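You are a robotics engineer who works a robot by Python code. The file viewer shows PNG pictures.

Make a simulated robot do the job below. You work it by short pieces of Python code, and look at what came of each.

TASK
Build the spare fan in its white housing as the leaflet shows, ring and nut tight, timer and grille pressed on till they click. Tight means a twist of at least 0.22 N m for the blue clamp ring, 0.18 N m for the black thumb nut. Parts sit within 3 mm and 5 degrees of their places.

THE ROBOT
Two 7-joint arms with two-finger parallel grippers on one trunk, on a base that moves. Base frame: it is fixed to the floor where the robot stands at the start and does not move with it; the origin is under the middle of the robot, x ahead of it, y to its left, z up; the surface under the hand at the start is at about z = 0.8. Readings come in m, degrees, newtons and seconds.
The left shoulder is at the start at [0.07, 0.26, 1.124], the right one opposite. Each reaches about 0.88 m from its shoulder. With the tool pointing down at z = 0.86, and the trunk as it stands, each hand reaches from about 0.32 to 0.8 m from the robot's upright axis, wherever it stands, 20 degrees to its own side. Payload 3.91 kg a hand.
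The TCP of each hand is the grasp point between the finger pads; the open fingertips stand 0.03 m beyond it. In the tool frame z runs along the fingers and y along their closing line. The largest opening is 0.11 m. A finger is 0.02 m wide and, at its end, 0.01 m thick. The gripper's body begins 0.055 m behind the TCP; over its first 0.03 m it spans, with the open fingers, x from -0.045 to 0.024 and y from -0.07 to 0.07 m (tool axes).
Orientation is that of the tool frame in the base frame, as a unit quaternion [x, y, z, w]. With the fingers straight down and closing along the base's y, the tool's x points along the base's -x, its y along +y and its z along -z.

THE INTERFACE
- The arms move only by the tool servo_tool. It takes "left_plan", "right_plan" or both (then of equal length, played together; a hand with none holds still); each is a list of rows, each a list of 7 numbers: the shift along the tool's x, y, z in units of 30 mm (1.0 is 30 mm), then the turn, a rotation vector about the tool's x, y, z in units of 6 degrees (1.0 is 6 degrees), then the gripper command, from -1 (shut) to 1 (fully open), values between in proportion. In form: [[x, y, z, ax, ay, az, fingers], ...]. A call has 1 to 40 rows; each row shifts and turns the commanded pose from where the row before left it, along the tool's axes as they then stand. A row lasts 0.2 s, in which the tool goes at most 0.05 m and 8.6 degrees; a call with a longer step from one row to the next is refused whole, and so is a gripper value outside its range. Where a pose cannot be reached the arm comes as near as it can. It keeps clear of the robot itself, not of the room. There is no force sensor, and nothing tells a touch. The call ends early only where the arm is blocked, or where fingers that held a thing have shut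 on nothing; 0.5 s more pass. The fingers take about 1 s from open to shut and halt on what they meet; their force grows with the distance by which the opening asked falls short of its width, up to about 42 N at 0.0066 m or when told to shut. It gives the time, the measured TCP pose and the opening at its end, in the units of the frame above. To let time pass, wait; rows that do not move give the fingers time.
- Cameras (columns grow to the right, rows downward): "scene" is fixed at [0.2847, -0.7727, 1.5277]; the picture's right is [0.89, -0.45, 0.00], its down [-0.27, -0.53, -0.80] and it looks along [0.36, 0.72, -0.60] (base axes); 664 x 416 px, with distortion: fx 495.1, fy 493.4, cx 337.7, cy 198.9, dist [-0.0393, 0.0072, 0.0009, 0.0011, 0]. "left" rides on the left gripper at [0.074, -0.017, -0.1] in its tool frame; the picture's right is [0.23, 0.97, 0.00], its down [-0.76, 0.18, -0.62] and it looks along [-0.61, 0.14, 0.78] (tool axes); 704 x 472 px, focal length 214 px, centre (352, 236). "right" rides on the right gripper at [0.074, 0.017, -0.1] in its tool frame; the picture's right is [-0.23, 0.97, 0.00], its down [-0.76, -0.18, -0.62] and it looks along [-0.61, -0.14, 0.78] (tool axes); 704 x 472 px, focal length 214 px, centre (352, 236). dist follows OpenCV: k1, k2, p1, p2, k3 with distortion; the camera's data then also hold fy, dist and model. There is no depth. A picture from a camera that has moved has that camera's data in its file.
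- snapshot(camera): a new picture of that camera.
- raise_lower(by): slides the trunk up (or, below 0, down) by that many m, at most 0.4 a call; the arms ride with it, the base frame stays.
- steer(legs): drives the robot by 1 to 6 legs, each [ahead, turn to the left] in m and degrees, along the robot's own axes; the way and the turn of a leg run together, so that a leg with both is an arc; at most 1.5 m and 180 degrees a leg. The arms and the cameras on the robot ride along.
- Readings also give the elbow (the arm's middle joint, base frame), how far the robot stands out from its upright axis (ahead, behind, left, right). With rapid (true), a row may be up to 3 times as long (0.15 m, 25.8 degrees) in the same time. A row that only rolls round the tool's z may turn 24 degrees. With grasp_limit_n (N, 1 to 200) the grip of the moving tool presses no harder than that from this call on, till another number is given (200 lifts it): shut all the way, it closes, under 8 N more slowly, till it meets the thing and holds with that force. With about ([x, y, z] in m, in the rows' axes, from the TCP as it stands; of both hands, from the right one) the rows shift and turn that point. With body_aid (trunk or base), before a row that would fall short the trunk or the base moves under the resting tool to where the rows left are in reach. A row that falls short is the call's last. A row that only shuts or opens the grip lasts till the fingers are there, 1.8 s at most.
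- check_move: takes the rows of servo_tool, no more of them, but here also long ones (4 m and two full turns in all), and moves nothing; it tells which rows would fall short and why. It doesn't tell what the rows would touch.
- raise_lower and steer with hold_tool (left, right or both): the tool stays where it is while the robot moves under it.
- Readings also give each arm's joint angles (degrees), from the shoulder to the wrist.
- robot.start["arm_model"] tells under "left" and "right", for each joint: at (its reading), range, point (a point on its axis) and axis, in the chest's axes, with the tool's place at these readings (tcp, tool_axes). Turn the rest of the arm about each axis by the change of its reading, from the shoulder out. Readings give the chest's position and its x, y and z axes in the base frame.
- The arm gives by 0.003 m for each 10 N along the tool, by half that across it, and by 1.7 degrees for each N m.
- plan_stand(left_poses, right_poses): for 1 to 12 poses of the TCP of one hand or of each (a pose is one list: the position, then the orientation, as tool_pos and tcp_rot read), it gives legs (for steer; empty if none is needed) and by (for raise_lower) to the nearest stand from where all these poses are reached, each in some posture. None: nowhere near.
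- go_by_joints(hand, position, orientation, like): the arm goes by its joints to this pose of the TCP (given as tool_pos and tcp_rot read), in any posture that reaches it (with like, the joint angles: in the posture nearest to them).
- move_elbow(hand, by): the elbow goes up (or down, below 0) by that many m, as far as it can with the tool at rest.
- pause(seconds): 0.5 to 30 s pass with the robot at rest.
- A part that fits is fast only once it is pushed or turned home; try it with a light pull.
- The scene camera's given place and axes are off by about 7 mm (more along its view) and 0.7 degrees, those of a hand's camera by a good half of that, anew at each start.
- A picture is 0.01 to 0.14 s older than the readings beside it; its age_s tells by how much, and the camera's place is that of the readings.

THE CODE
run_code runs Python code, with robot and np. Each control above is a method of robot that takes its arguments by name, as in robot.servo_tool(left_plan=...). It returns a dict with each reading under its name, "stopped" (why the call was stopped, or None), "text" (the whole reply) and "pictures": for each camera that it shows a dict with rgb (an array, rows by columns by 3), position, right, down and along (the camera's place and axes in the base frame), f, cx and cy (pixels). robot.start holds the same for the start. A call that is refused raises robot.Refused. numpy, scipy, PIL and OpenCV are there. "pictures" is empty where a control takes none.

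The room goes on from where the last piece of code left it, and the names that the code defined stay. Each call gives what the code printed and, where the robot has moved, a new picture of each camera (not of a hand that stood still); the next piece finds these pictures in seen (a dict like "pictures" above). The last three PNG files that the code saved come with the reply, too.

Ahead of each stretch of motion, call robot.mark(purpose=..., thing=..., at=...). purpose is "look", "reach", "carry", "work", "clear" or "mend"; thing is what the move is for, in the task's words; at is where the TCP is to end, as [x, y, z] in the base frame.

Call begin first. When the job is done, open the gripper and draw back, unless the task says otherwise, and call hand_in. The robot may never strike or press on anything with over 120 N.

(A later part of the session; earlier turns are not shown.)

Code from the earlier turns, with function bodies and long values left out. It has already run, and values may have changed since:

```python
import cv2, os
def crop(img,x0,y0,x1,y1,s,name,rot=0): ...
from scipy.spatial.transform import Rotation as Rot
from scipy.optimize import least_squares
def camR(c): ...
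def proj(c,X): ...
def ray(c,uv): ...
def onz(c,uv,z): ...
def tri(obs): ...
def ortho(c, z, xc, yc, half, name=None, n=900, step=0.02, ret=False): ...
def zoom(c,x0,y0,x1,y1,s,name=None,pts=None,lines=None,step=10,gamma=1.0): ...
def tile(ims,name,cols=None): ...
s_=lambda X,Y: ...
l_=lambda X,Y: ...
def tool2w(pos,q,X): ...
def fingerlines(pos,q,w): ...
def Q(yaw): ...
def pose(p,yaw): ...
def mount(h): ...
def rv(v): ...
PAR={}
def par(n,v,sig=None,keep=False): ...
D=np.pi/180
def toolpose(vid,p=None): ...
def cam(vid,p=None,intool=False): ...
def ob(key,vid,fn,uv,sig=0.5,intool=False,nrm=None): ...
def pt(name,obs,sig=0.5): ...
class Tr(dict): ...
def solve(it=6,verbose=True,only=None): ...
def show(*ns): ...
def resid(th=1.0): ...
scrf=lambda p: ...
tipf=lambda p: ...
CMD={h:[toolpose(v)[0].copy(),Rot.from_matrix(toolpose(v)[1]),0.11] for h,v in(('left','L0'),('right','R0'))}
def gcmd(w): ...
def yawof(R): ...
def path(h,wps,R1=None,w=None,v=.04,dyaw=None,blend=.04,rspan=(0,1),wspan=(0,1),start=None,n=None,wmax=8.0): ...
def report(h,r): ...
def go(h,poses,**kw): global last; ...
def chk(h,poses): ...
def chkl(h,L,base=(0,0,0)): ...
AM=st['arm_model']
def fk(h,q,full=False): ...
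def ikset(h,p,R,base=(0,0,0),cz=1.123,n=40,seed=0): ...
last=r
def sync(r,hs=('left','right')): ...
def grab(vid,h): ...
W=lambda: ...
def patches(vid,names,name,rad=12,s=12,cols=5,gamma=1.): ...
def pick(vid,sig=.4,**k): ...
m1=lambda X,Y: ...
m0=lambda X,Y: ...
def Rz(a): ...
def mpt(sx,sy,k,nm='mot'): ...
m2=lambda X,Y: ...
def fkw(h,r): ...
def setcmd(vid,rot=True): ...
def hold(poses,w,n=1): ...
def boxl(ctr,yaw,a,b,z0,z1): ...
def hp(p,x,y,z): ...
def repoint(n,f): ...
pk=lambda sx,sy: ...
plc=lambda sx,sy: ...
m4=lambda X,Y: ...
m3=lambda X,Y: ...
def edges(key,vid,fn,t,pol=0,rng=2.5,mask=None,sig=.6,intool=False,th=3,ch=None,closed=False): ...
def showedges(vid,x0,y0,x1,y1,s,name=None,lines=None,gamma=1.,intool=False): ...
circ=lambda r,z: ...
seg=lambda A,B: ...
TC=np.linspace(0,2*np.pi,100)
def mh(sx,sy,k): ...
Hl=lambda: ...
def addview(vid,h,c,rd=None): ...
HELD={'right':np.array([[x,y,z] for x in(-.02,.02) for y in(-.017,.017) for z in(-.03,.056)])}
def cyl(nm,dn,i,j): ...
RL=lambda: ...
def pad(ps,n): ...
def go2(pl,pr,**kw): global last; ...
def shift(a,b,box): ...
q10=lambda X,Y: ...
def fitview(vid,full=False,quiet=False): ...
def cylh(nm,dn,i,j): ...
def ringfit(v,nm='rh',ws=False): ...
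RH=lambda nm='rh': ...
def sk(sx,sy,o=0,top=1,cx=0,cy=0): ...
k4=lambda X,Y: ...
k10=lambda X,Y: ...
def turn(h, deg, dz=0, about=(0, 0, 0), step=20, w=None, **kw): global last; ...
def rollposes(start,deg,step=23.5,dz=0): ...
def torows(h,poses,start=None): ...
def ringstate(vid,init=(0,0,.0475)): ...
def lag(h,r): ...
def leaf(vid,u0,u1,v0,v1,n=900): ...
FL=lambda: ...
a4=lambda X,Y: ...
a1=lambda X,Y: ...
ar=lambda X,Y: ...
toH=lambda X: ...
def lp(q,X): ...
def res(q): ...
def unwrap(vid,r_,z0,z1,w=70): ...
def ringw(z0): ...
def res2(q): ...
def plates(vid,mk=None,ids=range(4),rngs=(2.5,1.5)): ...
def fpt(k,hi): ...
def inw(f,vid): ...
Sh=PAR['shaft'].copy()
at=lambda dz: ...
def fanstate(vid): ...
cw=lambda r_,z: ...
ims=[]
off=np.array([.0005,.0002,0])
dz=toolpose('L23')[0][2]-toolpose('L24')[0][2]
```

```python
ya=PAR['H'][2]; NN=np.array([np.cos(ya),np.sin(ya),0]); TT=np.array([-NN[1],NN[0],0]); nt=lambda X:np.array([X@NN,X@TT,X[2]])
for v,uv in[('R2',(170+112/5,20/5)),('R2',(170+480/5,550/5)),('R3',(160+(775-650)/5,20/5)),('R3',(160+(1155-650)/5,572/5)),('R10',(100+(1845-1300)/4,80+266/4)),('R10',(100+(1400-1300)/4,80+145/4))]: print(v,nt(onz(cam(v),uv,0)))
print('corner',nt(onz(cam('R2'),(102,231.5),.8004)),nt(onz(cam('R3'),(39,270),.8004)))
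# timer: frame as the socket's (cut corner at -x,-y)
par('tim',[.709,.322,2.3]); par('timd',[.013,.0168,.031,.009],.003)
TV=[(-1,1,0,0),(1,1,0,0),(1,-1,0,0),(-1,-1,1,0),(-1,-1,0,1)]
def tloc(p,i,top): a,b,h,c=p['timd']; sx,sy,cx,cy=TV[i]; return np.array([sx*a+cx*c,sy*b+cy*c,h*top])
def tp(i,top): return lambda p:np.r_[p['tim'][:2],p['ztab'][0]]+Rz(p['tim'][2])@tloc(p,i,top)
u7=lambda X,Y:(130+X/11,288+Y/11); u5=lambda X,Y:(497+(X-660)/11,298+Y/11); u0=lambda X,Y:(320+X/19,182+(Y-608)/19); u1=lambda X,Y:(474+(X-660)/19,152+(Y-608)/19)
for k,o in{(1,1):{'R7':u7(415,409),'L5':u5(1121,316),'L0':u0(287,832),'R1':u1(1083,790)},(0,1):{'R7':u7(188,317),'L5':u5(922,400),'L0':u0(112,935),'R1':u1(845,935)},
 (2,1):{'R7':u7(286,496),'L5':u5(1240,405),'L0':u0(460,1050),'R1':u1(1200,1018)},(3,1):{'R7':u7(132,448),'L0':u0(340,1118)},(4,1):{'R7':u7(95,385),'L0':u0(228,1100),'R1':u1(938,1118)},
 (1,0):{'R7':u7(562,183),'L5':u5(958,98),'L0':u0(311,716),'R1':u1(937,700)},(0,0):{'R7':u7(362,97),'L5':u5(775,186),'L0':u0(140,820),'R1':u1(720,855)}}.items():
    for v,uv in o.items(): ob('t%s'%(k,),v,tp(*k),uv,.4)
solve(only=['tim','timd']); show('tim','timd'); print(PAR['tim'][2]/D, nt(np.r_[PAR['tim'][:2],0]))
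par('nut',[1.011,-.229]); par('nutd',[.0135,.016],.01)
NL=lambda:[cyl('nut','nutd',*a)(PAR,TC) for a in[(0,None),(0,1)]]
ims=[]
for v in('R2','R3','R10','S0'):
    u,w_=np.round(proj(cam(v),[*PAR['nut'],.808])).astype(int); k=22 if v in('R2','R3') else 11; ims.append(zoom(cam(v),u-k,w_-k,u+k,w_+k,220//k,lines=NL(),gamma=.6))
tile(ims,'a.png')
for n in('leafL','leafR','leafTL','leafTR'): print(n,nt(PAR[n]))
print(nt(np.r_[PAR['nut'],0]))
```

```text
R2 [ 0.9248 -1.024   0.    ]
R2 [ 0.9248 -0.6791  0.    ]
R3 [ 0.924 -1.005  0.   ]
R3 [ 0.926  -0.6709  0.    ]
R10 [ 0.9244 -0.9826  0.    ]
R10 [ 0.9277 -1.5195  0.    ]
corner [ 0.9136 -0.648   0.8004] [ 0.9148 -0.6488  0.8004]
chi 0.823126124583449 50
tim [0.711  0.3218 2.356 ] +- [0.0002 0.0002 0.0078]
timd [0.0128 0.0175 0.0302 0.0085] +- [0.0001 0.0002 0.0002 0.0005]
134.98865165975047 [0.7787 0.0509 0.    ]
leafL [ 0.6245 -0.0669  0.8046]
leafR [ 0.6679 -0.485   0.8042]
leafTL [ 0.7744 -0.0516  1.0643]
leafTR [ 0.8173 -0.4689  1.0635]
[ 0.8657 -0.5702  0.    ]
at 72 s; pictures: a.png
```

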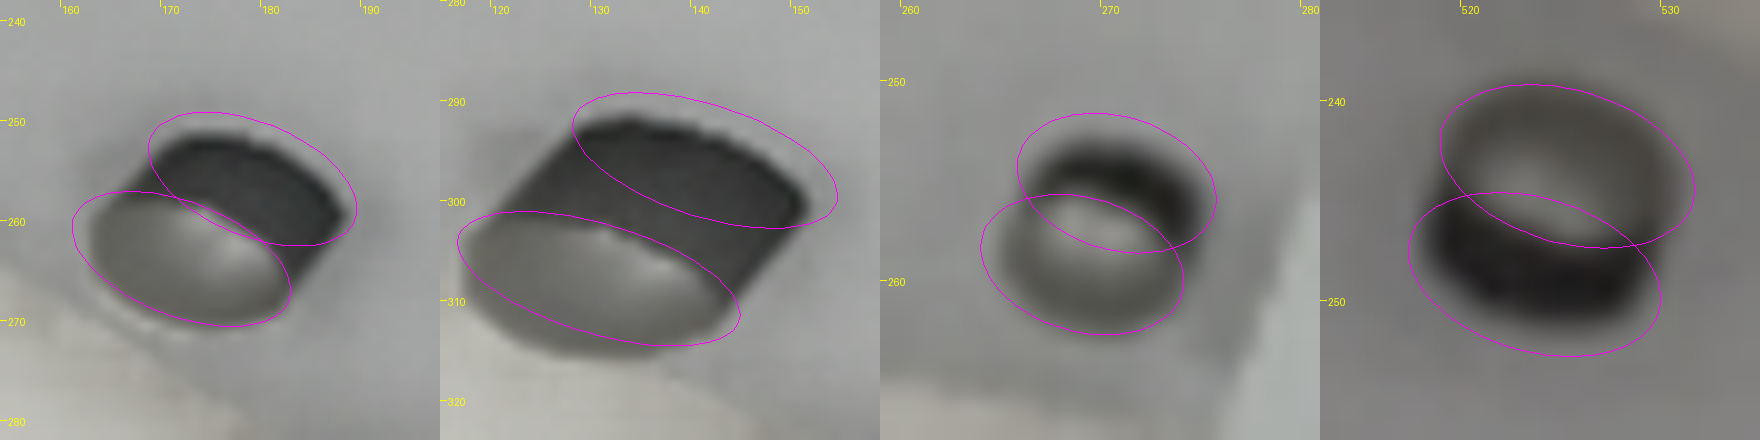

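```python
def closest(o1,a1,o2,a2):
    t=np.linalg.lstsq(np.c_[a1,-a2],o2-o1,rcond=None)[0]; return o1+t[0]*a1,o2+t[1]*a2
def armpts(h,q,base,cz=1.123):
    p,R,J=fk(h,q,True); Rb=Rz(base[2]*D); o=np.array([base[0],base[1],cz]); return Rb@p+o,Rb@R,[(Rb@a+o,Rb@b) for a,b in J]
B1=(.0484,.0078,15.17)
q=last['right_joint angles']; p,R,J=armpts('right',q,B1); print(p,last['right_elbow'],[j[0] for j in J])
for i in range(6): a,b=closest(*J[i],*J[i+1]); print(i+1,i+2,a,np.linalg.norm(a-b))
def sph(c,X,r_):
    d=X-c['position']; d/=np.linalg.norm(d); a=np.cross(d,[0,0,1]); a/=np.linalg.norm(a); b=np.cross(d,a); return X+r_*(np.cos(TC)[:,None]*a+np.sin(TC)[:,None]*b)
def disc(X,ax,r_):
    a=np.cross(ax,[.1,.2,.9]); a/=np.linalg.norm(a); b=np.cross(ax,a); return X+r_*(np.cos(TC)[:,None]*a+np.sin(TC)[:,None]*b)
def armlines(c,p,R,J):
    L=[[j[0] for j in J[1:]]+[p],sph(c,J[3][0],.07),sph(c,J[4][0],.05),disc(J[5][0]+.04*J[5][1],J[5][1],.04),disc(J[5][0]-.04*J[5][1],J[5][1],.04)]
    for z in(-.055,-.11): L.append(p+np.array([[.024,.055,z],[.024,-.055,z],[-.045,-.055,z],[-.045,.055,z],[.024,.055,z]])@R.T)
    return L
grab('S2','scene'); c=cam('S2'); pl_,Rl_,Jl_=armpts('left',last['left_joint angles'],B1)
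zoom(c,280,0,460,210,5,'a.png',lines=armlines(c,p,R,J),gamma=.6)
grab('R14','right'); c=cam('R14'); zoom(c,500,140,704,400,4,'b.png',lines=armlines(c,pl_,Rl_,Jl_)[3:],gamma=.6)
print(sorted(os.listdir('.'))[:60])
```

```text
[ 0.5973 -0.2486  1.1306] [0.3948, -0.4023, 1.3857] [array([ 0.1649, -0.1553,  1.1231]), array([ 0.1839, -0.2251,  1.1231]), array([ 0.2412, -0.2841,  1.2013]), array([ 0.3965, -0.3995,  1.3848]), array([ 0.5502, -0.223 ,  1.3774]), array([ 0.5964, -0.2484,  1.3206]), array([ 0.5967, -0.2484,  1.2656])]
1 2 [ 0.1839 -0.2251  1.1231] 5.344365472218445e-06
2 3 [ 0.1839 -0.2251  1.1231] 3.444611897960613e-05
3 4 [ 0.3749 -0.4216  1.384 ] 0.031010634420601826
4 5 [ 0.3966 -0.3995  1.3847] 0.23207176664748863
5 6 [ 0.5503 -0.223   1.3774] 0.07750407025868632
6 7 [ 0.5964 -0.2484  1.3206] 5.68946726904297e-06
R14 cam-vs-tcp mm [-1.1  0.6  0.6] [-0.2  -0.03 -0.05]
['.link', '.mark', '.new', '.shown', 'a.png', 'b.png', 'c.png', 'now.json', 'pics', 'printed.txt']
at 72 s; pictures: a.png, b.png
```

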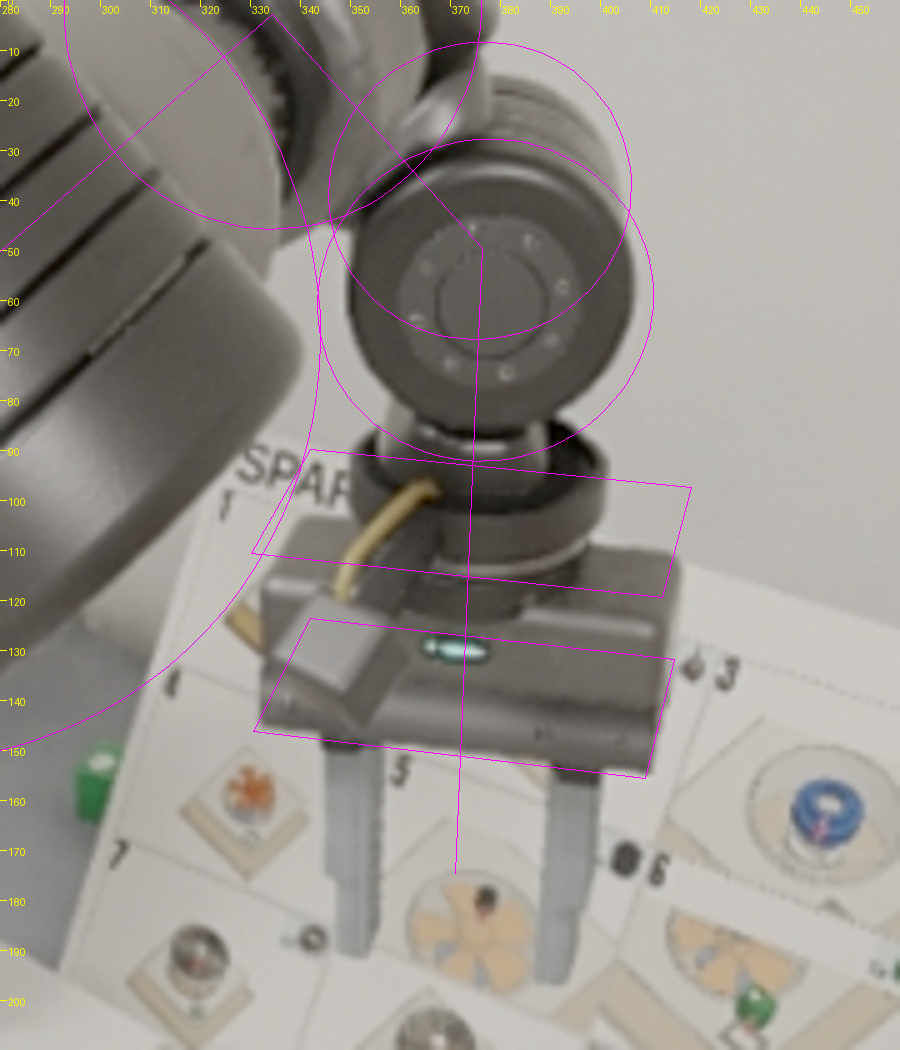

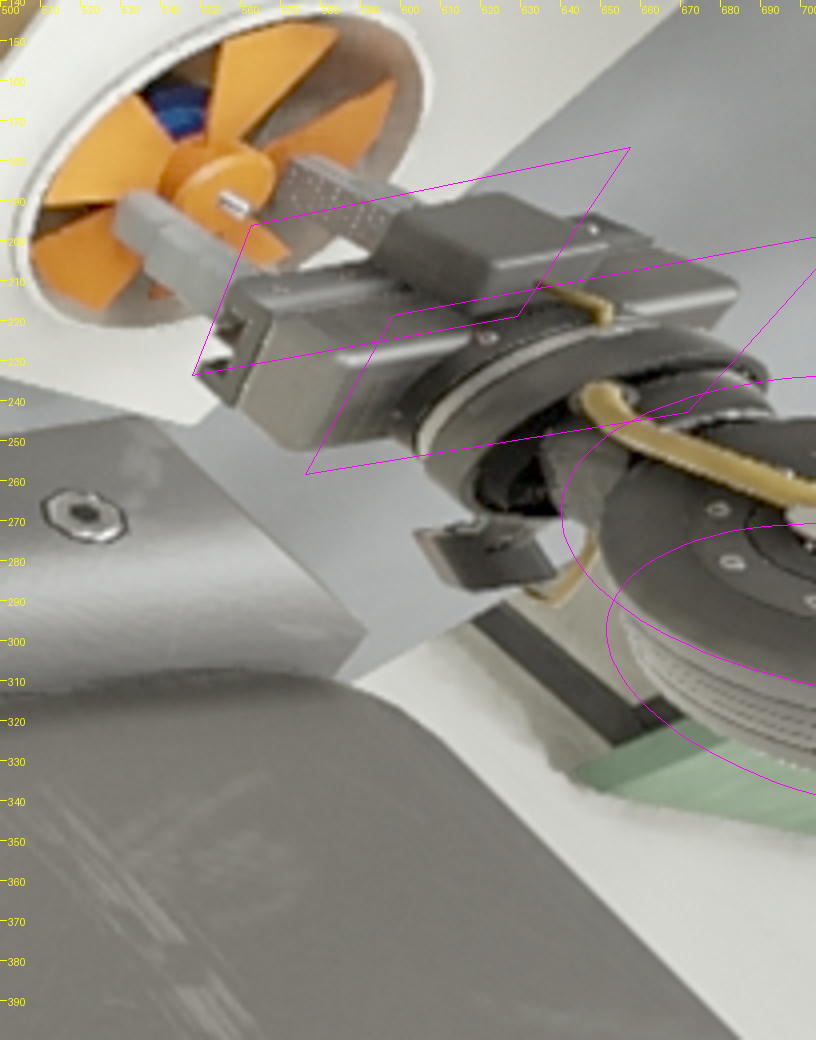

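```python
def rbox(base,x0,x1,y,z0,z1):
    return [np.array([[x1,y,z],[x1,-y,z],[x0,-y,z]])@Rz(base[2]*D).T+[base[0],base[1],0] for z in(z0,z1)]+[np.array([[x1,-y,z0],[x1,-y,z1]])@Rz(base[2]*D).T+[base[0],base[1],0]]
tile([zoom(cam('S0'),0,60,230,416,3,gamma=.6,step=20,lines=rbox((0,0,0),-.1,.15,.16,.97,1.22)),zoom(cam('S2'),0,60,230,416,3,gamma=.6,step=20,lines=rbox(B1,-.1,.15,.16,.97,1.22))],'a.png')
tile([zoom(cam('L19'),0,170,280,472,3,gamma=.6,step=20,lines=rbox(B1,-.1,.15,.16,.97,1.22)[:1]+rbox(B1,-.1,0,.07,.4,.8)),zoom(cam('R4'),480,0,704,472,2,gamma=.6,step=20,lines=rbox(B1,-.1,.15,.16,.97,1.22)[:1]+rbox(B1,-.1,0,.07,.4,.8))],'b.png')
LP=np.array([PAR['leafL']+u*(PAR['leafR']-PAR['leafL'])+v*(PAR['leafTL']-PAR['leafL']) for u in np.linspace(0,1,43) for v in np.linspace(0,1,31)])
def segd(a,b,Pn): t=np.clip((Pn-a)@(b-a)/((b-a)@(b-a)),0,1); return np.linalg.norm(Pn-a-t[:,None]*(b-a),axis=1).min()
def clear(h,q,base):
    p,R,J=armpts(h,q,base)
    ext=lambda X,ax,r_,l:X@NN+abs(ax@NN)*l+r_*np.sqrt(1-(ax@NN)**2)
    return np.round([segd(J[3][0],J[4][0],LP),segd(J[4][0],J[5][0],LP),segd(J[5][0],p,LP),.9245-ext(*J[4],.04,.04),.9245-ext(*J[5],.034,.04)],3)
w2=lambda n,t,th:(*(n*NN+t*TT)[:2],th+20.6)
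for n,t,th in[(.17,-.25,0),(.2,-.25,0),(.15,-.25,15),(.12,-.25,25),(.15,-.15,20),(.2,-.1,10),(.2,-.03,15),(.18,-.35,0),(.08,-.3,40),(.25,-.12,-10)]:
    b=w2(n,t,th); o=ikset('right',[1.008,-.229,.832],Q(25),b,n=10); o2=ikset('right',[.4636,.088,.93],Q(25),b,n=10); o3=ikset('right',[.528,-.26,.875],Q(25),b,n=6); o4=ikset('left',[.412,-.025,.92],Q(25),b,n=6)
    print((n,t,th),np.round(b,3),'nut',len(o),'housing',len(o2),'grille',len(o3),'socket',len(o4))
    if len(o): 
        for q in o[[0,-1]]: print('   ',np.round(q[:7]),clear('right',q[:7],b))
    if len(o2): print('   H',np.round(o2[len(o2)//2][:7]))
```

```text
(0.17, -0.25, 0) [ 0.247 -0.174 20.6  ] nut 10 housing 0 grille 0 socket 0
    [  98.   12. -139.   41.  -60.   40.  122.] [0.064 0.064 0.115 0.037 0.009]
    [ 101.   12. -147.   47.  -51.   43.  131.] [0.065 0.065 0.115 0.044 0.01 ]
(0.2, -0.25, 0) [ 0.275 -0.164 20.6  ] nut 10 housing 0 grille 0 socket 0
    [ 101.   20. -132.   57.  -62.   29.  126.] [0.079 0.079 0.115 0.03  0.009]
    [ 106.   17. -147.   62.  -46.   36.  138.] [0.075 0.075 0.115 0.041 0.01 ]
(0.15, -0.25, 15) [ 0.228 -0.181 35.6  ] nut 9 housing 10 grille 0 socket 6
    [ 101.   40. -126.   59.  -69.   21.  121.] [0.087 0.087 0.115 0.023 0.009]
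    [ 108.   36. -147.   65.  -52.   31.  133.] [0.078 0.078 0.115 0.035 0.01 ]
   H [ 122.  -15. -107.  110.  -56.   21. -133.]
(0.12, -0.25, 25) [ 0.2   -0.192 45.6  ] nut 9 housing 10 grille 0 socket 6
    [ 103.   54. -127.   60.  -70.   20.  118.] [0.089 0.089 0.115 0.021 0.01 ]
    [ 111.   50. -147.   65.  -57.   28.  127.] [0.08  0.08  0.115 0.03  0.009]
   H [ 120.   -3. -110.  116.  -58.   18. -130.]
(0.15, -0.15, 20) [ 0.193 -0.088 40.6  ] nut 9 housing 10 grille 0 socket 0
    [ 103.   55. -129.   55.  -70.   22.  107.] [0.083 0.085 0.115 0.021 0.012]
    [ 109.   52. -147.   60.  -58.   30.  116.] [0.075 0.075 0.115 0.028 0.01 ]
   H [ 124.    0. -109.  134.  -54.   12. -122.]
(0.2, -0.1, 10) [ 0.222 -0.023 30.6  ] nut 9 housing 10 grille 0 socket 0
    [ 102.   47. -129.   55.  -69.   23.  105.] [0.081 0.084 0.115 0.022 0.013]
    [ 108.   45. -147.   61.  -55.   32.  116.] [0.072 0.073 0.115 0.029 0.01 ]
   H [ 140.  -13. -118.  140.  -29.    8. -121.]
(0.2, -0.03, 15) [ 0.198  0.042 35.6  ] nut 9 housing 0 grille 0 socket 0
    [ 101.   56. -133.   45.  -70.   28.   92.] [0.068 0.08  0.115 0.022 0.018]
    [ 107.   55. -147.   51.  -60.   34.  101.] [0.063 0.071 0.115 0.025 0.014]
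(0.18, -0.35, 0) [ 0.292 -0.264 20.6  ] nut 10 housing 0 grille 0 socket 0
    [  99.    6. -135.   49.  -60.   35.  134.] [0.074 0.074 0.115 0.039 0.01 ]
    [ 103.    5. -147.   55.  -46.   41.  146.] [0.076 0.076 0.115 0.049 0.012]
(0.08, -0.3, 40) [ 0.18  -0.253 60.6  ] nut 9 housing 10 grille 0 socket 6
    [ 108.   71. -128.   62.  -74.   15.  117.] [0.095 0.095 0.115 0.017 0.01 ]
    [ 118.   68. -147.   65.  -65.   22.  123.] [0.087 0.087 0.115 0.024 0.009]
   H [ 122.    9. -118.  117.  -56.   18. -128.]
(0.25, -0.12, -10) [ 0.276 -0.024 10.6  ] nut 10 housing 0 grille 0 socket 0
    [ 100.   16. -138.   48.  -59.   36.  113.] [0.065 0.067 0.115 0.031 0.01 ]
    [ 102.   15. -147.   53.  -49.   40.  122.] [0.063 0.063 0.115 0.038 0.009]
at 72 s; pictures: a.png, b.png
```

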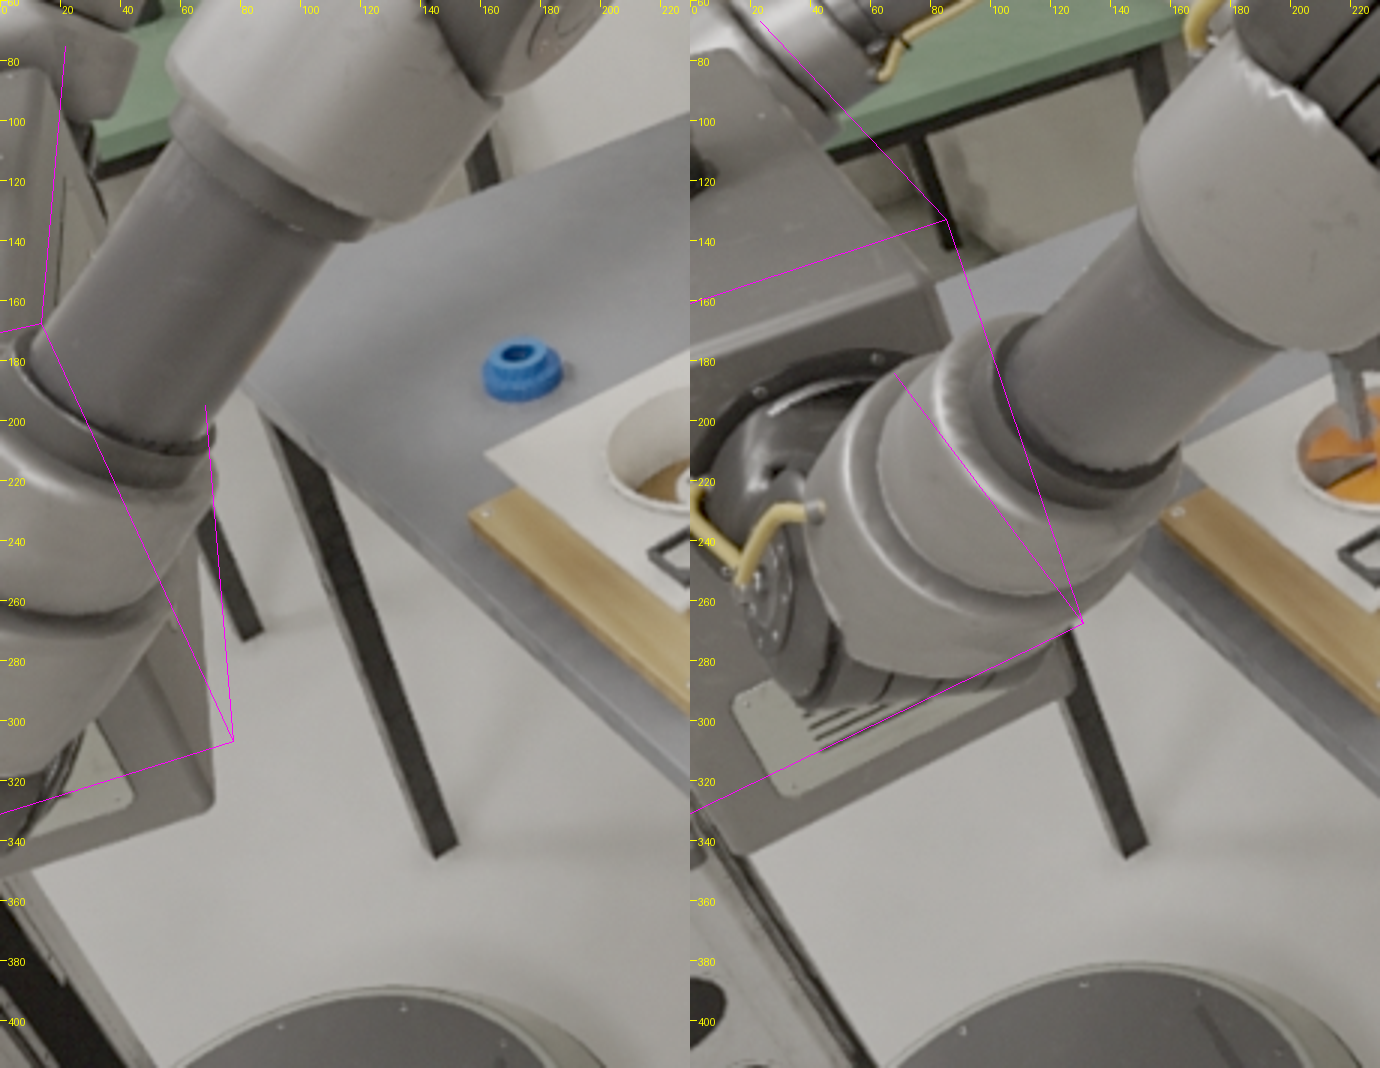

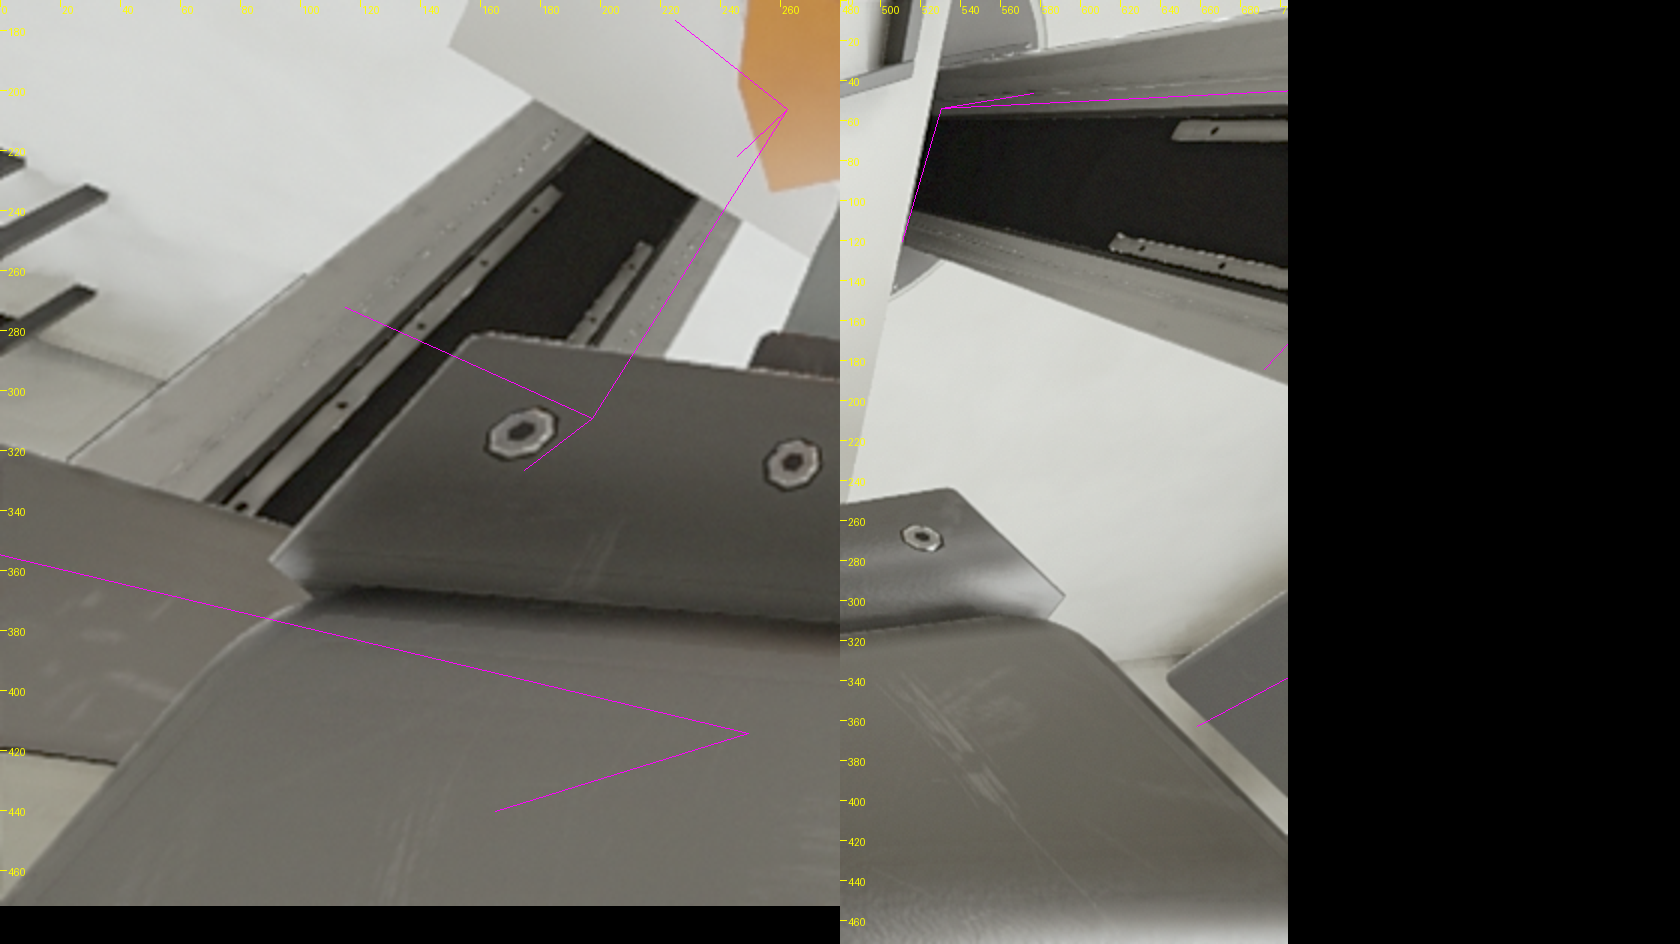

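```python
def inrobot(c,b):
    c=dict(c); Rb=Rz(b[2]*D).T; c['position']=Rb@(c['position']-[b[0],b[1],0])
    for k in('right','down','along'): c[k]=Rb@c[k]
    return c
print(tri([(cam('S0'),(71,328)),(inrobot(cam('S2'),B1),(128.5,290))]))
def rs(X): return np.r_[proj(cam('S0'),X)-(71,328),proj(inrobot(cam('S2'),B1),X)-(128.5,290),proj(inrobot(cam('R4'),B1),X*[1,-1,1])-(643,338)]
s3=least_squares(rs,[.13,-.14,.92]); print(s3.x,s3.fun)
def legs(b,L):
    x,y,th=b
    for d,a in L:
        k=np.sinc(a*D/2/np.pi); x+=d*k*np.cos((th+a/2)*D); y+=d*k*np.sin((th+a/2)*D); th+=a
    return np.array([x,y,th])
for L in[[[.17,25]],[[0,-30],[.2,45]],[[0,-40],[.2,55]],[[0,-25],[.2,0],[0,40]],[[0,-30],[.2,0],[0,45]],[[.22,-45],[0,55]],[[.21,-40],[0,55]]]:
    b=legs(B1,L); o=ikset('right',[1.008,-.229,.832],Q(25),b,n=10); print(L,b,'chest corners',[nt(np.r_[b[:2],0]+Rz(b[2]*D)@(s3.x*[1,k,1])) for k in(1,-1)])
    for q in o[[0,-1]]: print('   ',np.round(q[:7]),clear('right',q[:7],b))
```

```text
(array([ 0.1318, -0.1725,  0.9423]), [array([0.5, 1.2]), array([-0.6, -1. ])])
[ 0.1309 -0.1702  0.9417] [-0.1288  0.4942 -1.6329 -1.2346 -0.7975  0.185 ]
[[0.17, 25]] [ 0.1978  0.0861 40.17  ] chest corners [array([ 0.3958, -0.1056,  0.9417]), array([0.2818, 0.2152, 0.9417])]
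    [ 105.   66. -136.   44.  -70.   27.   86.] [0.064 0.083 0.115 0.022 0.022]
    [ 110.   65. -147.   48.  -64.   31.   91.] [0.061 0.076 0.115 0.022 0.019]
[[0, -30], [0.2, 45]] [ 0.2416  0.0338 30.17  ] chest corners [array([ 0.3954, -0.1995,  0.9417]), array([0.3389, 0.1362, 0.9417])]
    [ 104.   55. -130.   61.  -69.   21.  103.] [0.084 0.088 0.115 0.02  0.013]
    [ 111.   52. -147.   66.  -57.   28.  111.] [0.077 0.078 0.115 0.025 0.011]
[[0, -40], [0.2, 55]] [ 0.2406  0.0168 30.17  ] chest corners [array([ 0.3885, -0.2151,  0.9417]), array([0.332 , 0.1206, 0.9417])]
    [ 104.   53. -129.   62.  -69.   20.  105.] [0.085 0.088 0.115 0.02  0.013]
    [ 111.   50. -147.   66.  -56.   28.  113.] [0.077 0.078 0.115 0.026 0.011]
[[0, -25], [0.2, 0], [0, 40]] [ 0.2455 -0.0263 30.17  ] chest corners [array([ 0.3779, -0.2572,  0.9417]), array([0.3213, 0.0785, 0.9417])]
    [ 103.   51. -126.   65.  -69.   18.  110.] [0.09  0.09  0.115 0.019 0.011]
    [ 111.   47. -147.   69.  -55.   27.  119.] [0.079 0.079 0.115 0.027 0.01 ]
[[0, -30], [0.2, 0], [0, 45]] [ 0.2417 -0.0434 30.17  ] chest corners [array([ 0.3684, -0.2718,  0.9417]), array([0.3118, 0.0639, 0.9417])]
    [ 102.   48. -125.   63.  -70.   19.  111.] [0.089 0.09  0.115 0.02  0.011]
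    [ 110.   44. -147.   68.  -54.   28.  121.] [0.078 0.078 0.115 0.028 0.009]
[[0.22, -45], [0, 55]] [ 0.261  -0.0196 25.17  ] chest corners [array([ 0.3815, -0.2695,  0.9417]), array([0.3544, 0.0699, 0.9417])]
    [ 102.   44. -126.   64.  -68.   19.  111.] [0.088 0.089 0.115 0.02  0.011]
    [ 110.   40. -147.   69.  -52.   29.  122.] [0.078 0.078 0.115 0.029 0.009]
[[0.21, -40], [0, 55]] [ 0.2534 -0.0095 30.17  ] chest corners [array([ 0.3912, -0.2442,  0.9417]), array([0.3347, 0.0915, 0.9417])]
    [ 104.   53. -127.   67.  -69.   17.  110.] [0.091 0.092 0.115 0.019 0.011]
    [ 112.   49. -147.   72.  -56.   25.  118.] [0.081 0.081 0.115 0.025 0.01 ]
at 72 s; pictures: none, as the robot has not moved
```

```python
setcmd('L25')
robot.mark(purpose='clear',thing='orange impeller',at=[.455,.11,1.04])
r=go('left',path('left',[CMD['left'][0]+[0,0,.06],[.455,.11,1.04]],v=.035))
robot.mark(purpose='reach',thing='black thumb nut',at=[1.009,-.228,.832])
r=robot.steer(legs=[[.205,-40],[0,55]]); print(r['text']); last=r; sync(r)
grab('R15','right'); grab('L26','left'); B2=r['robot x, y, heading']
```

```text
cmd shift mm [1.1 2.  1.7]
left t 73.3 pos [0.456  0.1081 1.0417] ypr [-128.05    0.11   -0.31] | err mm [ 1.  -1.9  1.7] deg [-0.05  0.05 -0.05] w 0.0551 j [127.1, 0.8, -100.8, 105.3, -69.0, 33.0, 53.9] stop None
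time: 78.2
left_tool_pos: [0.6115, 0.2042, 1.0401]
left_tcp_rot: [0.829, 0.56, 0.0, -0.001]
left_gripper_width: 0.0551
left_joint angles: [127.0, 0.5, -100.9, 105.1, -69.2, 33.0, 53.9]
left_elbow: [0.4476, 0.3853, 1.3472]
right_tool_pos: [0.8458, -0.101, 1.1323]
right_tcp_rot: [-0.545, 0.838, 0.0, 0.001]
right_gripper_width: 0.0496
right_joint angles: [153.0, 39.4, -139.0, 102.3, -80.5, 42.6, 101.1]
right_elbow: [0.6949, -0.3021, 1.3846]
trunk travel left (down, up): [-0.634, 0.306]
robot x, y, heading: [0.2497, -0.0054, 31.4]
stands out: [0.516, 0.284, 0.323, 0.569]
chest position: [0.2498, -0.0087, 1.124]
chest axes: [[0.854, 0.5203, 0.0], [-0.5203, 0.854, 0.0006], [0.0003, -0.0005, 1.0]]
R15 cam-vs-tcp mm [ 1.5 -0.3 -0.3] [-0.12 -0.06 -0.  ]
L26 cam-vs-tcp mm [-1.7 -1.7 -0.8] [-0.04  0.05  0.14]
at 78 s; pictures: scene, right, left
```

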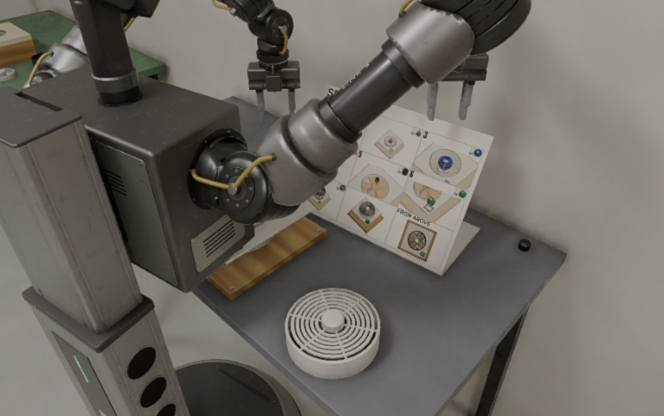

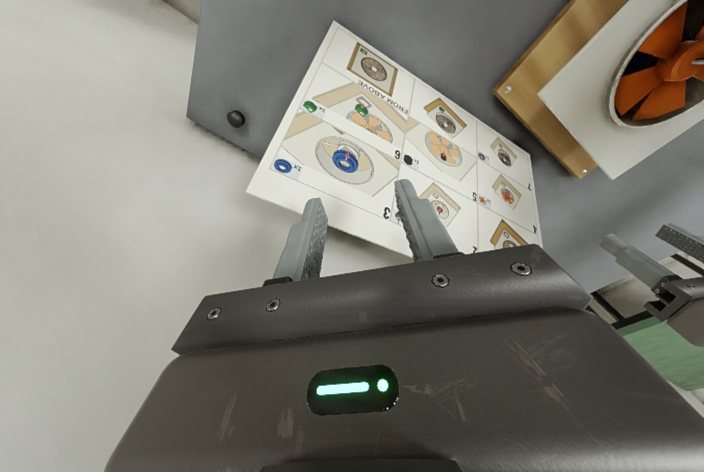

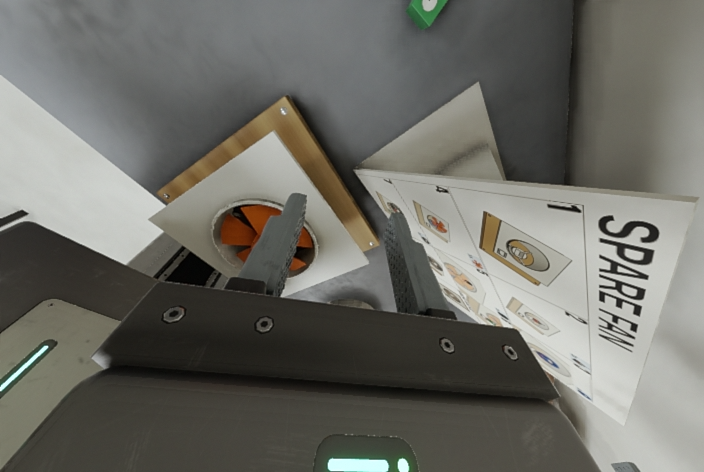

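```python
leaf('R15',.3,1,0,.9,1200).save('a.png')
PAR['nut'][:]=[1.0115,-.2275]; PAR['nutd'][:]=[.0125,.014]
zoom(cam('R15'),215,100,260,140,14,'b.png',lines=NL(),gamma=.6)
Wn=lambda n,t,z:n*NN+t*TT+[0,0,z]
def track(h,q,poses,base):
    q=np.array(q,float); rg=np.array(AM[h]['range']); out=[]
    for p,R,w in poses:
        Rb=Rot.from_euler('z',base[2],degrees=True).inv(); p=Rb.apply(p-[base[0],base[1],1.123]); R=(Rb*R).as_matrix()
        for it in range(60):
            pp,RR,J=fk(h,q,True); e=np.r_[p-pp,.3*cv2.Rodrigues(R@RR.T)[0].ravel()]
            if np.linalg.norm(e)<2e-4: break
            Jm=np.array([np.r_[np.cross(a,pp-o),.3*a] for o,a in J]).T; dq=Jm.T@np.linalg.solve(Jm@Jm.T+1e-4*np.eye(6),e)/D
            act=((q<=rg[:,0])&(dq<0))|((q>=rg[:,1])&(dq>0))
            if act.any(): Jm[:,act]=0; dq=Jm.T@np.linalg.solve(Jm@Jm.T+1e-4*np.eye(6),e)/D
            q=np.clip(q+dq,rg[:,0],rg[:,1])
        out.append(q.copy())
    return out
print(nt(np.r_[PAR['nut'],0]))
ps=path('right',[Wn(.80,-.585,1.125),Wn(.85,-.572,.93),Wn(.856,-.57,.875)],Q(24),.045,blend=.07,rspan=(0,.7),v=.035)
chk('right',ps)
for q,a in zip(track('right',last['right_joint angles'],ps,B2),ps): print(nt(a[0]),np.round(q),clear('right',q,B2))
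```

```text
[ 0.8667 -0.569   0.    ]
14 rows: right hand would fall short: row 3, 4, 5, 6 (row 3: joint 3, 5 at its end (1 is at the shoulder); short by 0.004 m and 0.0 degrees; another posture of the arm reaches the last pose; with body_aid the robot looks for a place from which the rows are in reach)
[ 0.7592 -0.4058  1.1318] [ 154.   40. -141.  101.  -82.   42.  100.] [0.328 0.263 0.085 0.152 0.115]
[ 0.7653 -0.4327  1.1308] [ 154.   42. -143.   98.  -83.   42.   98.] [0.325 0.261 0.083 0.142 0.107]
[ 0.773  -0.4664  1.1295] [ 155.   43. -147.   94.  -84.   41.   97.] [0.321 0.258 0.077 0.133 0.101]
[ 0.7807 -0.5002  1.1282] [ 154.   46. -147.   93.  -84.   37.   99.] [0.313 0.248 0.066 0.128 0.097]
[ 0.7887 -0.5337  1.1256] [ 153.   49. -147.   89.  -84.   34.   99.] [0.302 0.24  0.064 0.119 0.09 ]
[ 0.7988 -0.5634  1.1121] [ 150.   51. -147.   84.  -84.   31.   98.] [0.287 0.229 0.077 0.104 0.079]
[ 0.8098 -0.5788  1.0838] [ 146.   53. -147.   79.  -84.   30.   99.] [0.267 0.215 0.095 0.089 0.068]
[ 0.8191 -0.58    1.0506] [ 142.   53. -147.   76.  -84.   30.  101.] [0.247 0.2   0.105 0.074 0.058]
[ 0.8277 -0.5778  1.0171] [ 138.   52. -147.   75.  -82.   30.  105.] [0.222 0.18  0.109 0.06  0.047]
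[ 0.8362 -0.5756  0.9837] [ 133.   53. -145.   75.  -79.   28.  110.] [0.192 0.154 0.107 0.051 0.038]
[ 0.8442 -0.5735  0.9501] [ 128.   54. -145.   75.  -74.   27.  112.] [0.163 0.131 0.107 0.043 0.03 ]
[ 0.851  -0.5716  0.9162] [ 124.   54. -144.   74.  -70.   25.  113.] [0.135 0.115 0.107 0.036 0.022]
[ 0.8545 -0.5705  0.8888] [ 120.   54. -143.   74.  -67.   24.  114.] [0.114 0.104 0.107 0.032 0.019]
[ 0.856 -0.57   0.875] [ 118.   54. -143.   73.  -65.   24.  115.] [0.105 0.099 0.107 0.03  0.017]
at 78 s; pictures: scene, a.png, b.png
```

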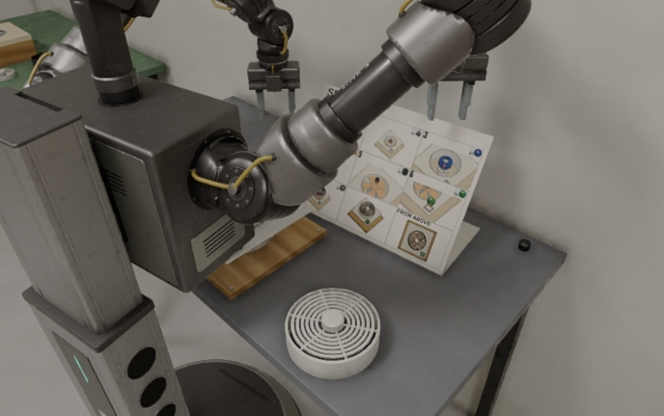

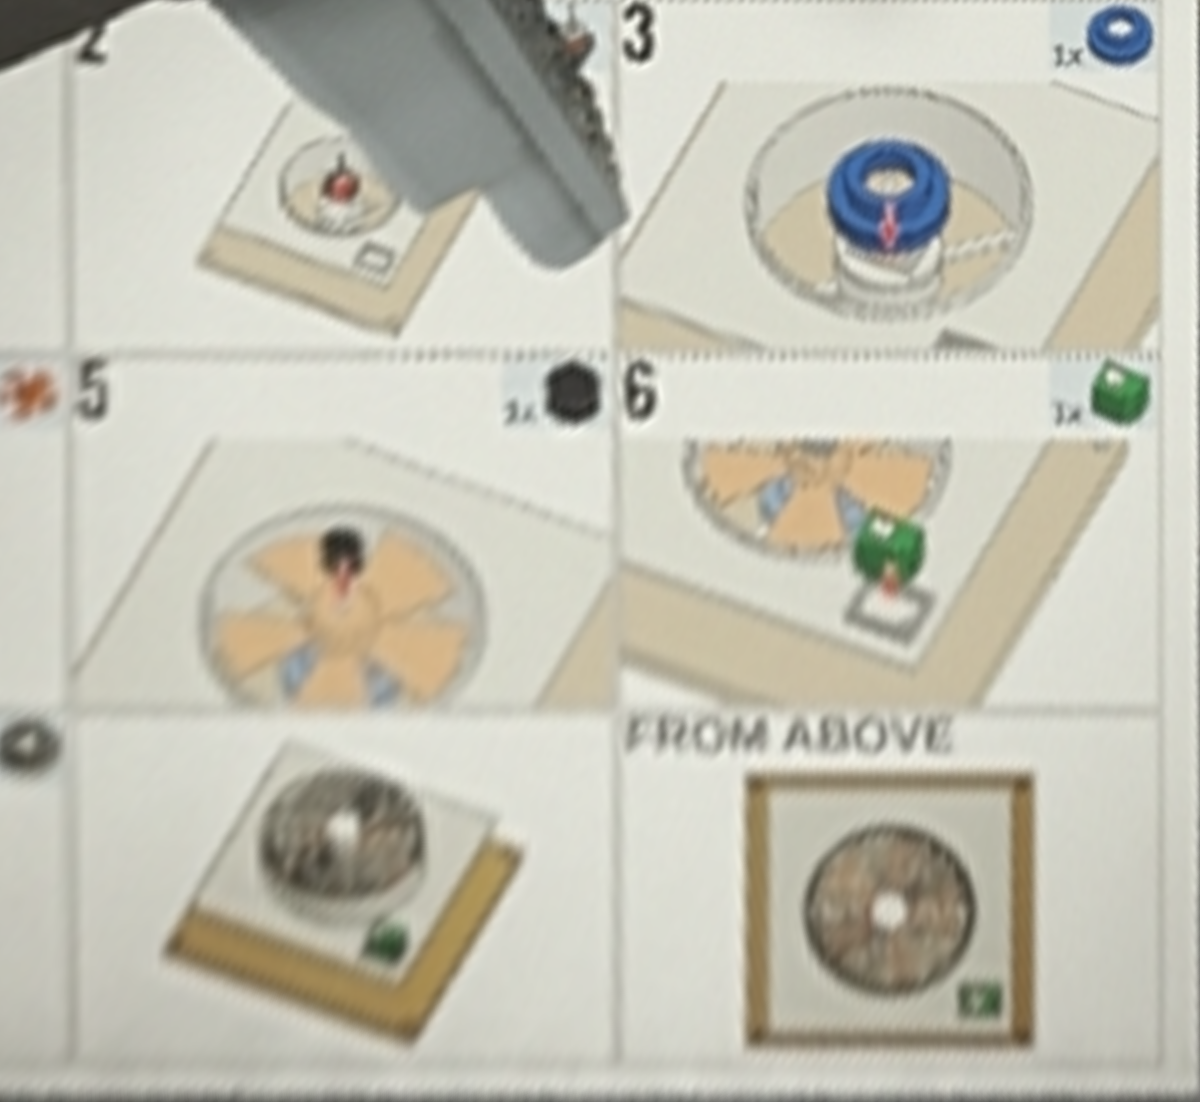

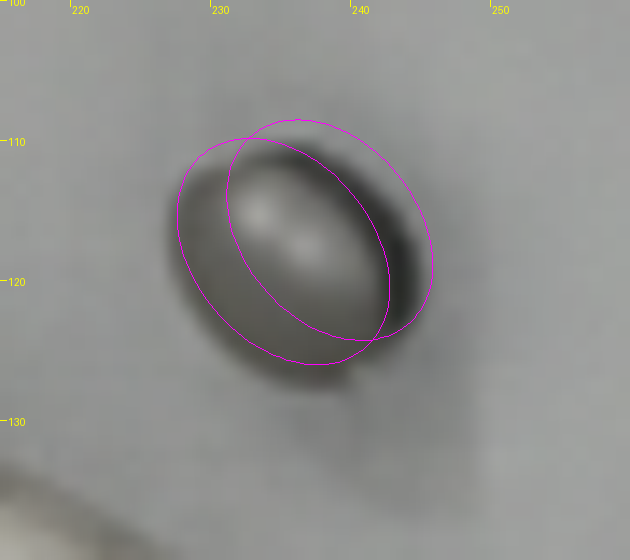

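```python
ps=path('right',[Wn(.735,-.59,1.06),Wn(.848,-.573,.93),Wn(.856,-.57,.872)],Q(24),.045,blend=.08,rspan=(0,.7),v=.035)
t=robot.check_move(right_plan=torows('right',ps))['text']; print(t)
cl=np.array([clear('right',q,B2) for q in track('right',last['right_joint angles'],ps,B2)]); print(cl.min(0))
fm=min(segd(a[0]+a[1].apply([0,-.04,.03]),a[0]+a[1].apply([0,.04,.03]),LP) for a in ps); print(fm)
if 'every row' in t and fm>.03:
    r=go('right',ps); c=grab('R16','right'); print(clear('right',r['right_joint angles'],B2))
    tile([zoom(c,330,170,390,230,12,gamma=.6),zoom(c,330,170,390,230,12,gamma=.6,lines=NL())],'a.png')
    grab('S3','scene'); zoom(cam('S3'),420,20,620,280,4,'b.png',gamma=.7)
```

```text
right hand would fall short: row 4, 5, 6 (row 4: joint 3, 5 at its end (1 is at the shoulder); short by 0.013 m and 2.0 degrees; another posture of the arm reaches the last pose; with body_aid the robot looks for a place from which the rows are in reach)
[0.103 0.097 0.069 0.03  0.017]
0.0462101717068993
at 78 s; pictures: scene
```

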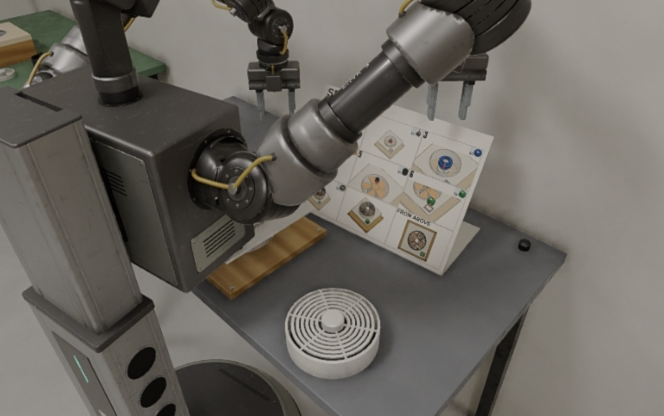

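```python
for mid in[(.73,-.59,1.0),(.72,-.59,.97),(.71,-.585,.94)]:
    ps=path('right',[Wn(*mid),Wn(.852,-.572,.905),Wn(.856,-.57,.872)],Q(24),.045,blend=.07,rspan=(0,.7),v=.035)
    t=robot.check_move(right_plan=torows('right',ps))['text']; print(t)
    cl=np.array([clear('right',q,B2) for q in track('right',last['right_joint angles'],ps,B2)]); print(cl.min(0))
    fm=min(segd(a[0]+a[1].apply([0,-y,z]),a[0]+a[1].apply([0,y,z]),LP)-r_ for a in ps for y,z,r_ in[(.04,.03,.01),(.055,-.06,.025),(.055,-.095,.025)]); print(fm)
    if 'every row' in t and fm>.02:
        r=go('right',ps); c=grab('R16','right'); print(clear('right',r['right_joint angles'],B2))
        tile([zoom(c,330,170,390,230,12,gamma=.6),zoom(c,330,170,390,230,12,gamma=.6,lines=NL())],'a.png')
        grab('S3','scene'); zoom(cam('S3'),420,20,620,280,4,'b.png',gamma=.7); break
```

```text
right hand would fall short: row 5, 6, 7 (row 5: joint 3, 5 at its end (1 is at the shoulder); short by 0.006 m and 1.0 degrees; another posture of the arm reaches the last pose; with body_aid the robot looks for a place from which the rows are in reach)
[0.103 0.097 0.067 0.03  0.017]
0.028001340880044162
right hand would fall short: row 6, 7 (row 6: joint 3, 5 at its end (1 is at the shoulder); short by 0.018 m and 3.0 degrees; another posture of the arm reaches the last pose; with body_aid the robot looks for a place from which the rows are in reach)
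[0.102 0.097 0.066 0.03  0.017]
0.027855601234615897
right hand would fall short: row 7 (row 7: joint 3, 5 at its end (1 is at the shoulder); short by 0.023 m and 3.0 degrees; another posture of the arm reaches the last pose; with body_aid the robot looks for a place from which the rows are in reach)
[0.102 0.097 0.061 0.03  0.017]
0.02497985834768182
at 78 s; pictures: scene
```

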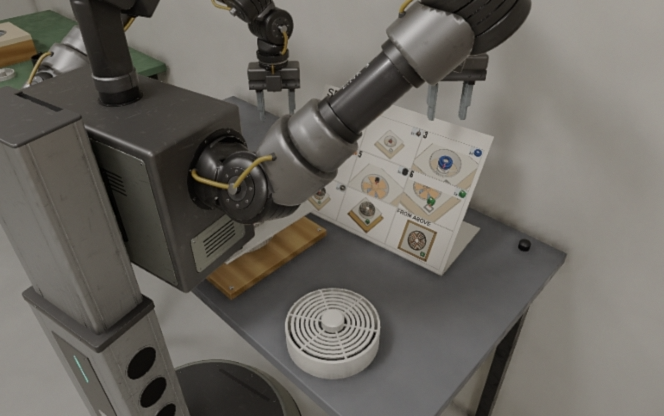

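```python
def lean(ps,vec,span=(0,.85)):
    u=np.clip((np.arange(1,len(ps)+1)/len(ps)-span[0])/(span[1]-span[0]),0,1)
    return [(p,Rot.from_rotvec(np.array(vec)*np.sin(np.pi*a),degrees=True)*R,w) for (p,R,w),a in zip(ps,u)]
fmin=lambda ps:min(segd(a[0]+a[1].apply([0,-y,z]),a[0]+a[1].apply([0,y,z]),LP)-r_ for a in ps for y,z,r_ in[(.04,.03,.01),(.055,-.06,.025),(.055,-.095,.025)])
ps0=path('right',[Wn(.75,-.585,1.07),Wn(.848,-.573,.93),Wn(.856,-.57,.872)],Q(24),.045,blend=.08,rspan=(0,.7),v=.035)
for v in[0*NN,-8*NN,8*NN,-8*TT,8*TT]:
    ps=lean(ps0,v); qs=track('right',last['right_joint angles'],ps,B2)
    print(v,robot.check_move(right_plan=torows('right',ps))['text'][:120],fmin(ps),np.array([clear('right',q,B2) for q in qs]).min(0),np.round(np.min(qs,0)))
```

```text
[0. 0. 0.] right hand would fall short: row 4, 5, 6 (row 4: joint 3, 5 at its end (1 is at the shoulder); short by 0.016 m and 2.0  0.026776332598315848 [0.103 0.097 0.066 0.03  0.017] [ 118.   41. -147.   73.  -84.   24.  101.]
[-7.488  -2.8161 -0.    ] right hand would fall short: row 4, 5, 6 (row 4: joint 3, 5 at its end (1 is at the shoulder); short by 0.028 m and 4.0  0.020432369709779095 [0.103 0.098 0.061 0.03  0.017] [ 118.   40. -147.   73.  -84.   20.  102.]
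[7.488  2.8161 0.    ] right hand would fall short: row 4, 5, 6 (row 4: joint 3, 5 at its end (1 is at the shoulder); short by 0.005 m and 1.0  0.03145240791658797 [0.103 0.097 0.07  0.03  0.017] [ 118.   42. -147.   74.  -84.   24.  100.]
[ 2.8161 -7.488  -0.    ] right hand would fall short: row 5, 6 (row 5: joint 3, 5 at its end (1 is at the shoulder); short by 0.018 m and 2.0 deg 0.026950025335208072 [0.102 0.097 0.077 0.031 0.017] [ 118.   42. -147.   74.  -84.   20.  103.]
[-2.8161  7.488   0.    ] right hand would fall short: row 3, 4, 5, 6 (row 3: joint 3, 5 at its end (1 is at the shoulder); short by 0.012 m and 2 0.027054193273696556 [0.103 0.098 0.055 0.03  0.017] [ 117.   40. -147.   73.  -84.   24.   98.]
at 78 s; pictures: scene
```

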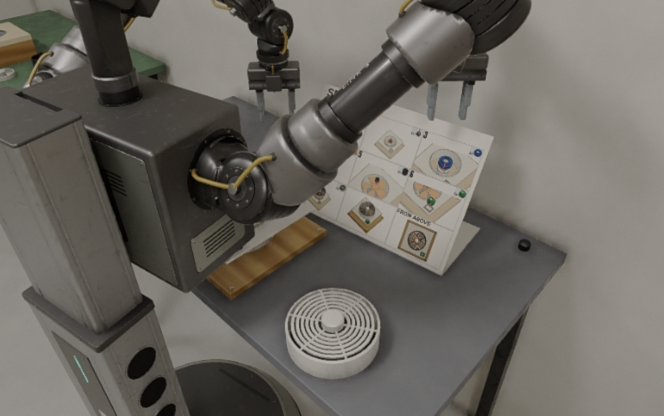

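```python
done=False
for mid,a in[((.74,-.58,1.03),10),((.74,-.58,1.03),14),((.73,-.58,1.0),14)]:
    ps=lean(path('right',[Wn(*mid),Wn(.85,-.573,.915),Wn(.856,-.57,.872)],Q(24),.045,blend=.07,rspan=(0,.8),v=.035,wmax=6),a*NN,(0,.8))
    t=robot.check_move(right_plan=torows('right',ps))['text']; print(t[:150],fmin(ps))
    if 'every row' in t and fmin(ps)>.02:
        r=go('right',ps); c=grab('R16','right'); print(clear('right',r['right_joint angles'],B2))
        tile([zoom(c,330,170,390,230,12,gamma=.6),zoom(c,330,170,390,230,12,gamma=.6,lines=NL())],'a.png')
        grab('S3','scene'); zoom(cam('S3'),420,20,620,280,4,'b.png',gamma=.7); break
```

```text
right hand would fall short: row 5, 6 (row 5: joint 3, 5 at its end (1 is at the shoulder); short by 0.017 m and 2.0 degrees; another posture of the a 0.028847224296682433
right hand would fall short: row 5, 6 (row 5: joint 3, 5 at its end (1 is at the shoulder); short by 0.011 m and 1.0 degrees; another posture of the a 0.029396322959793095
right hand would fall short: row 6 (row 6: joint 3, 5 at its end (1 is at the shoulder); short by 0.024 m and 3.0 degrees; another posture of the arm  0.02667622161367409
at 78 s; pictures: scene
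```

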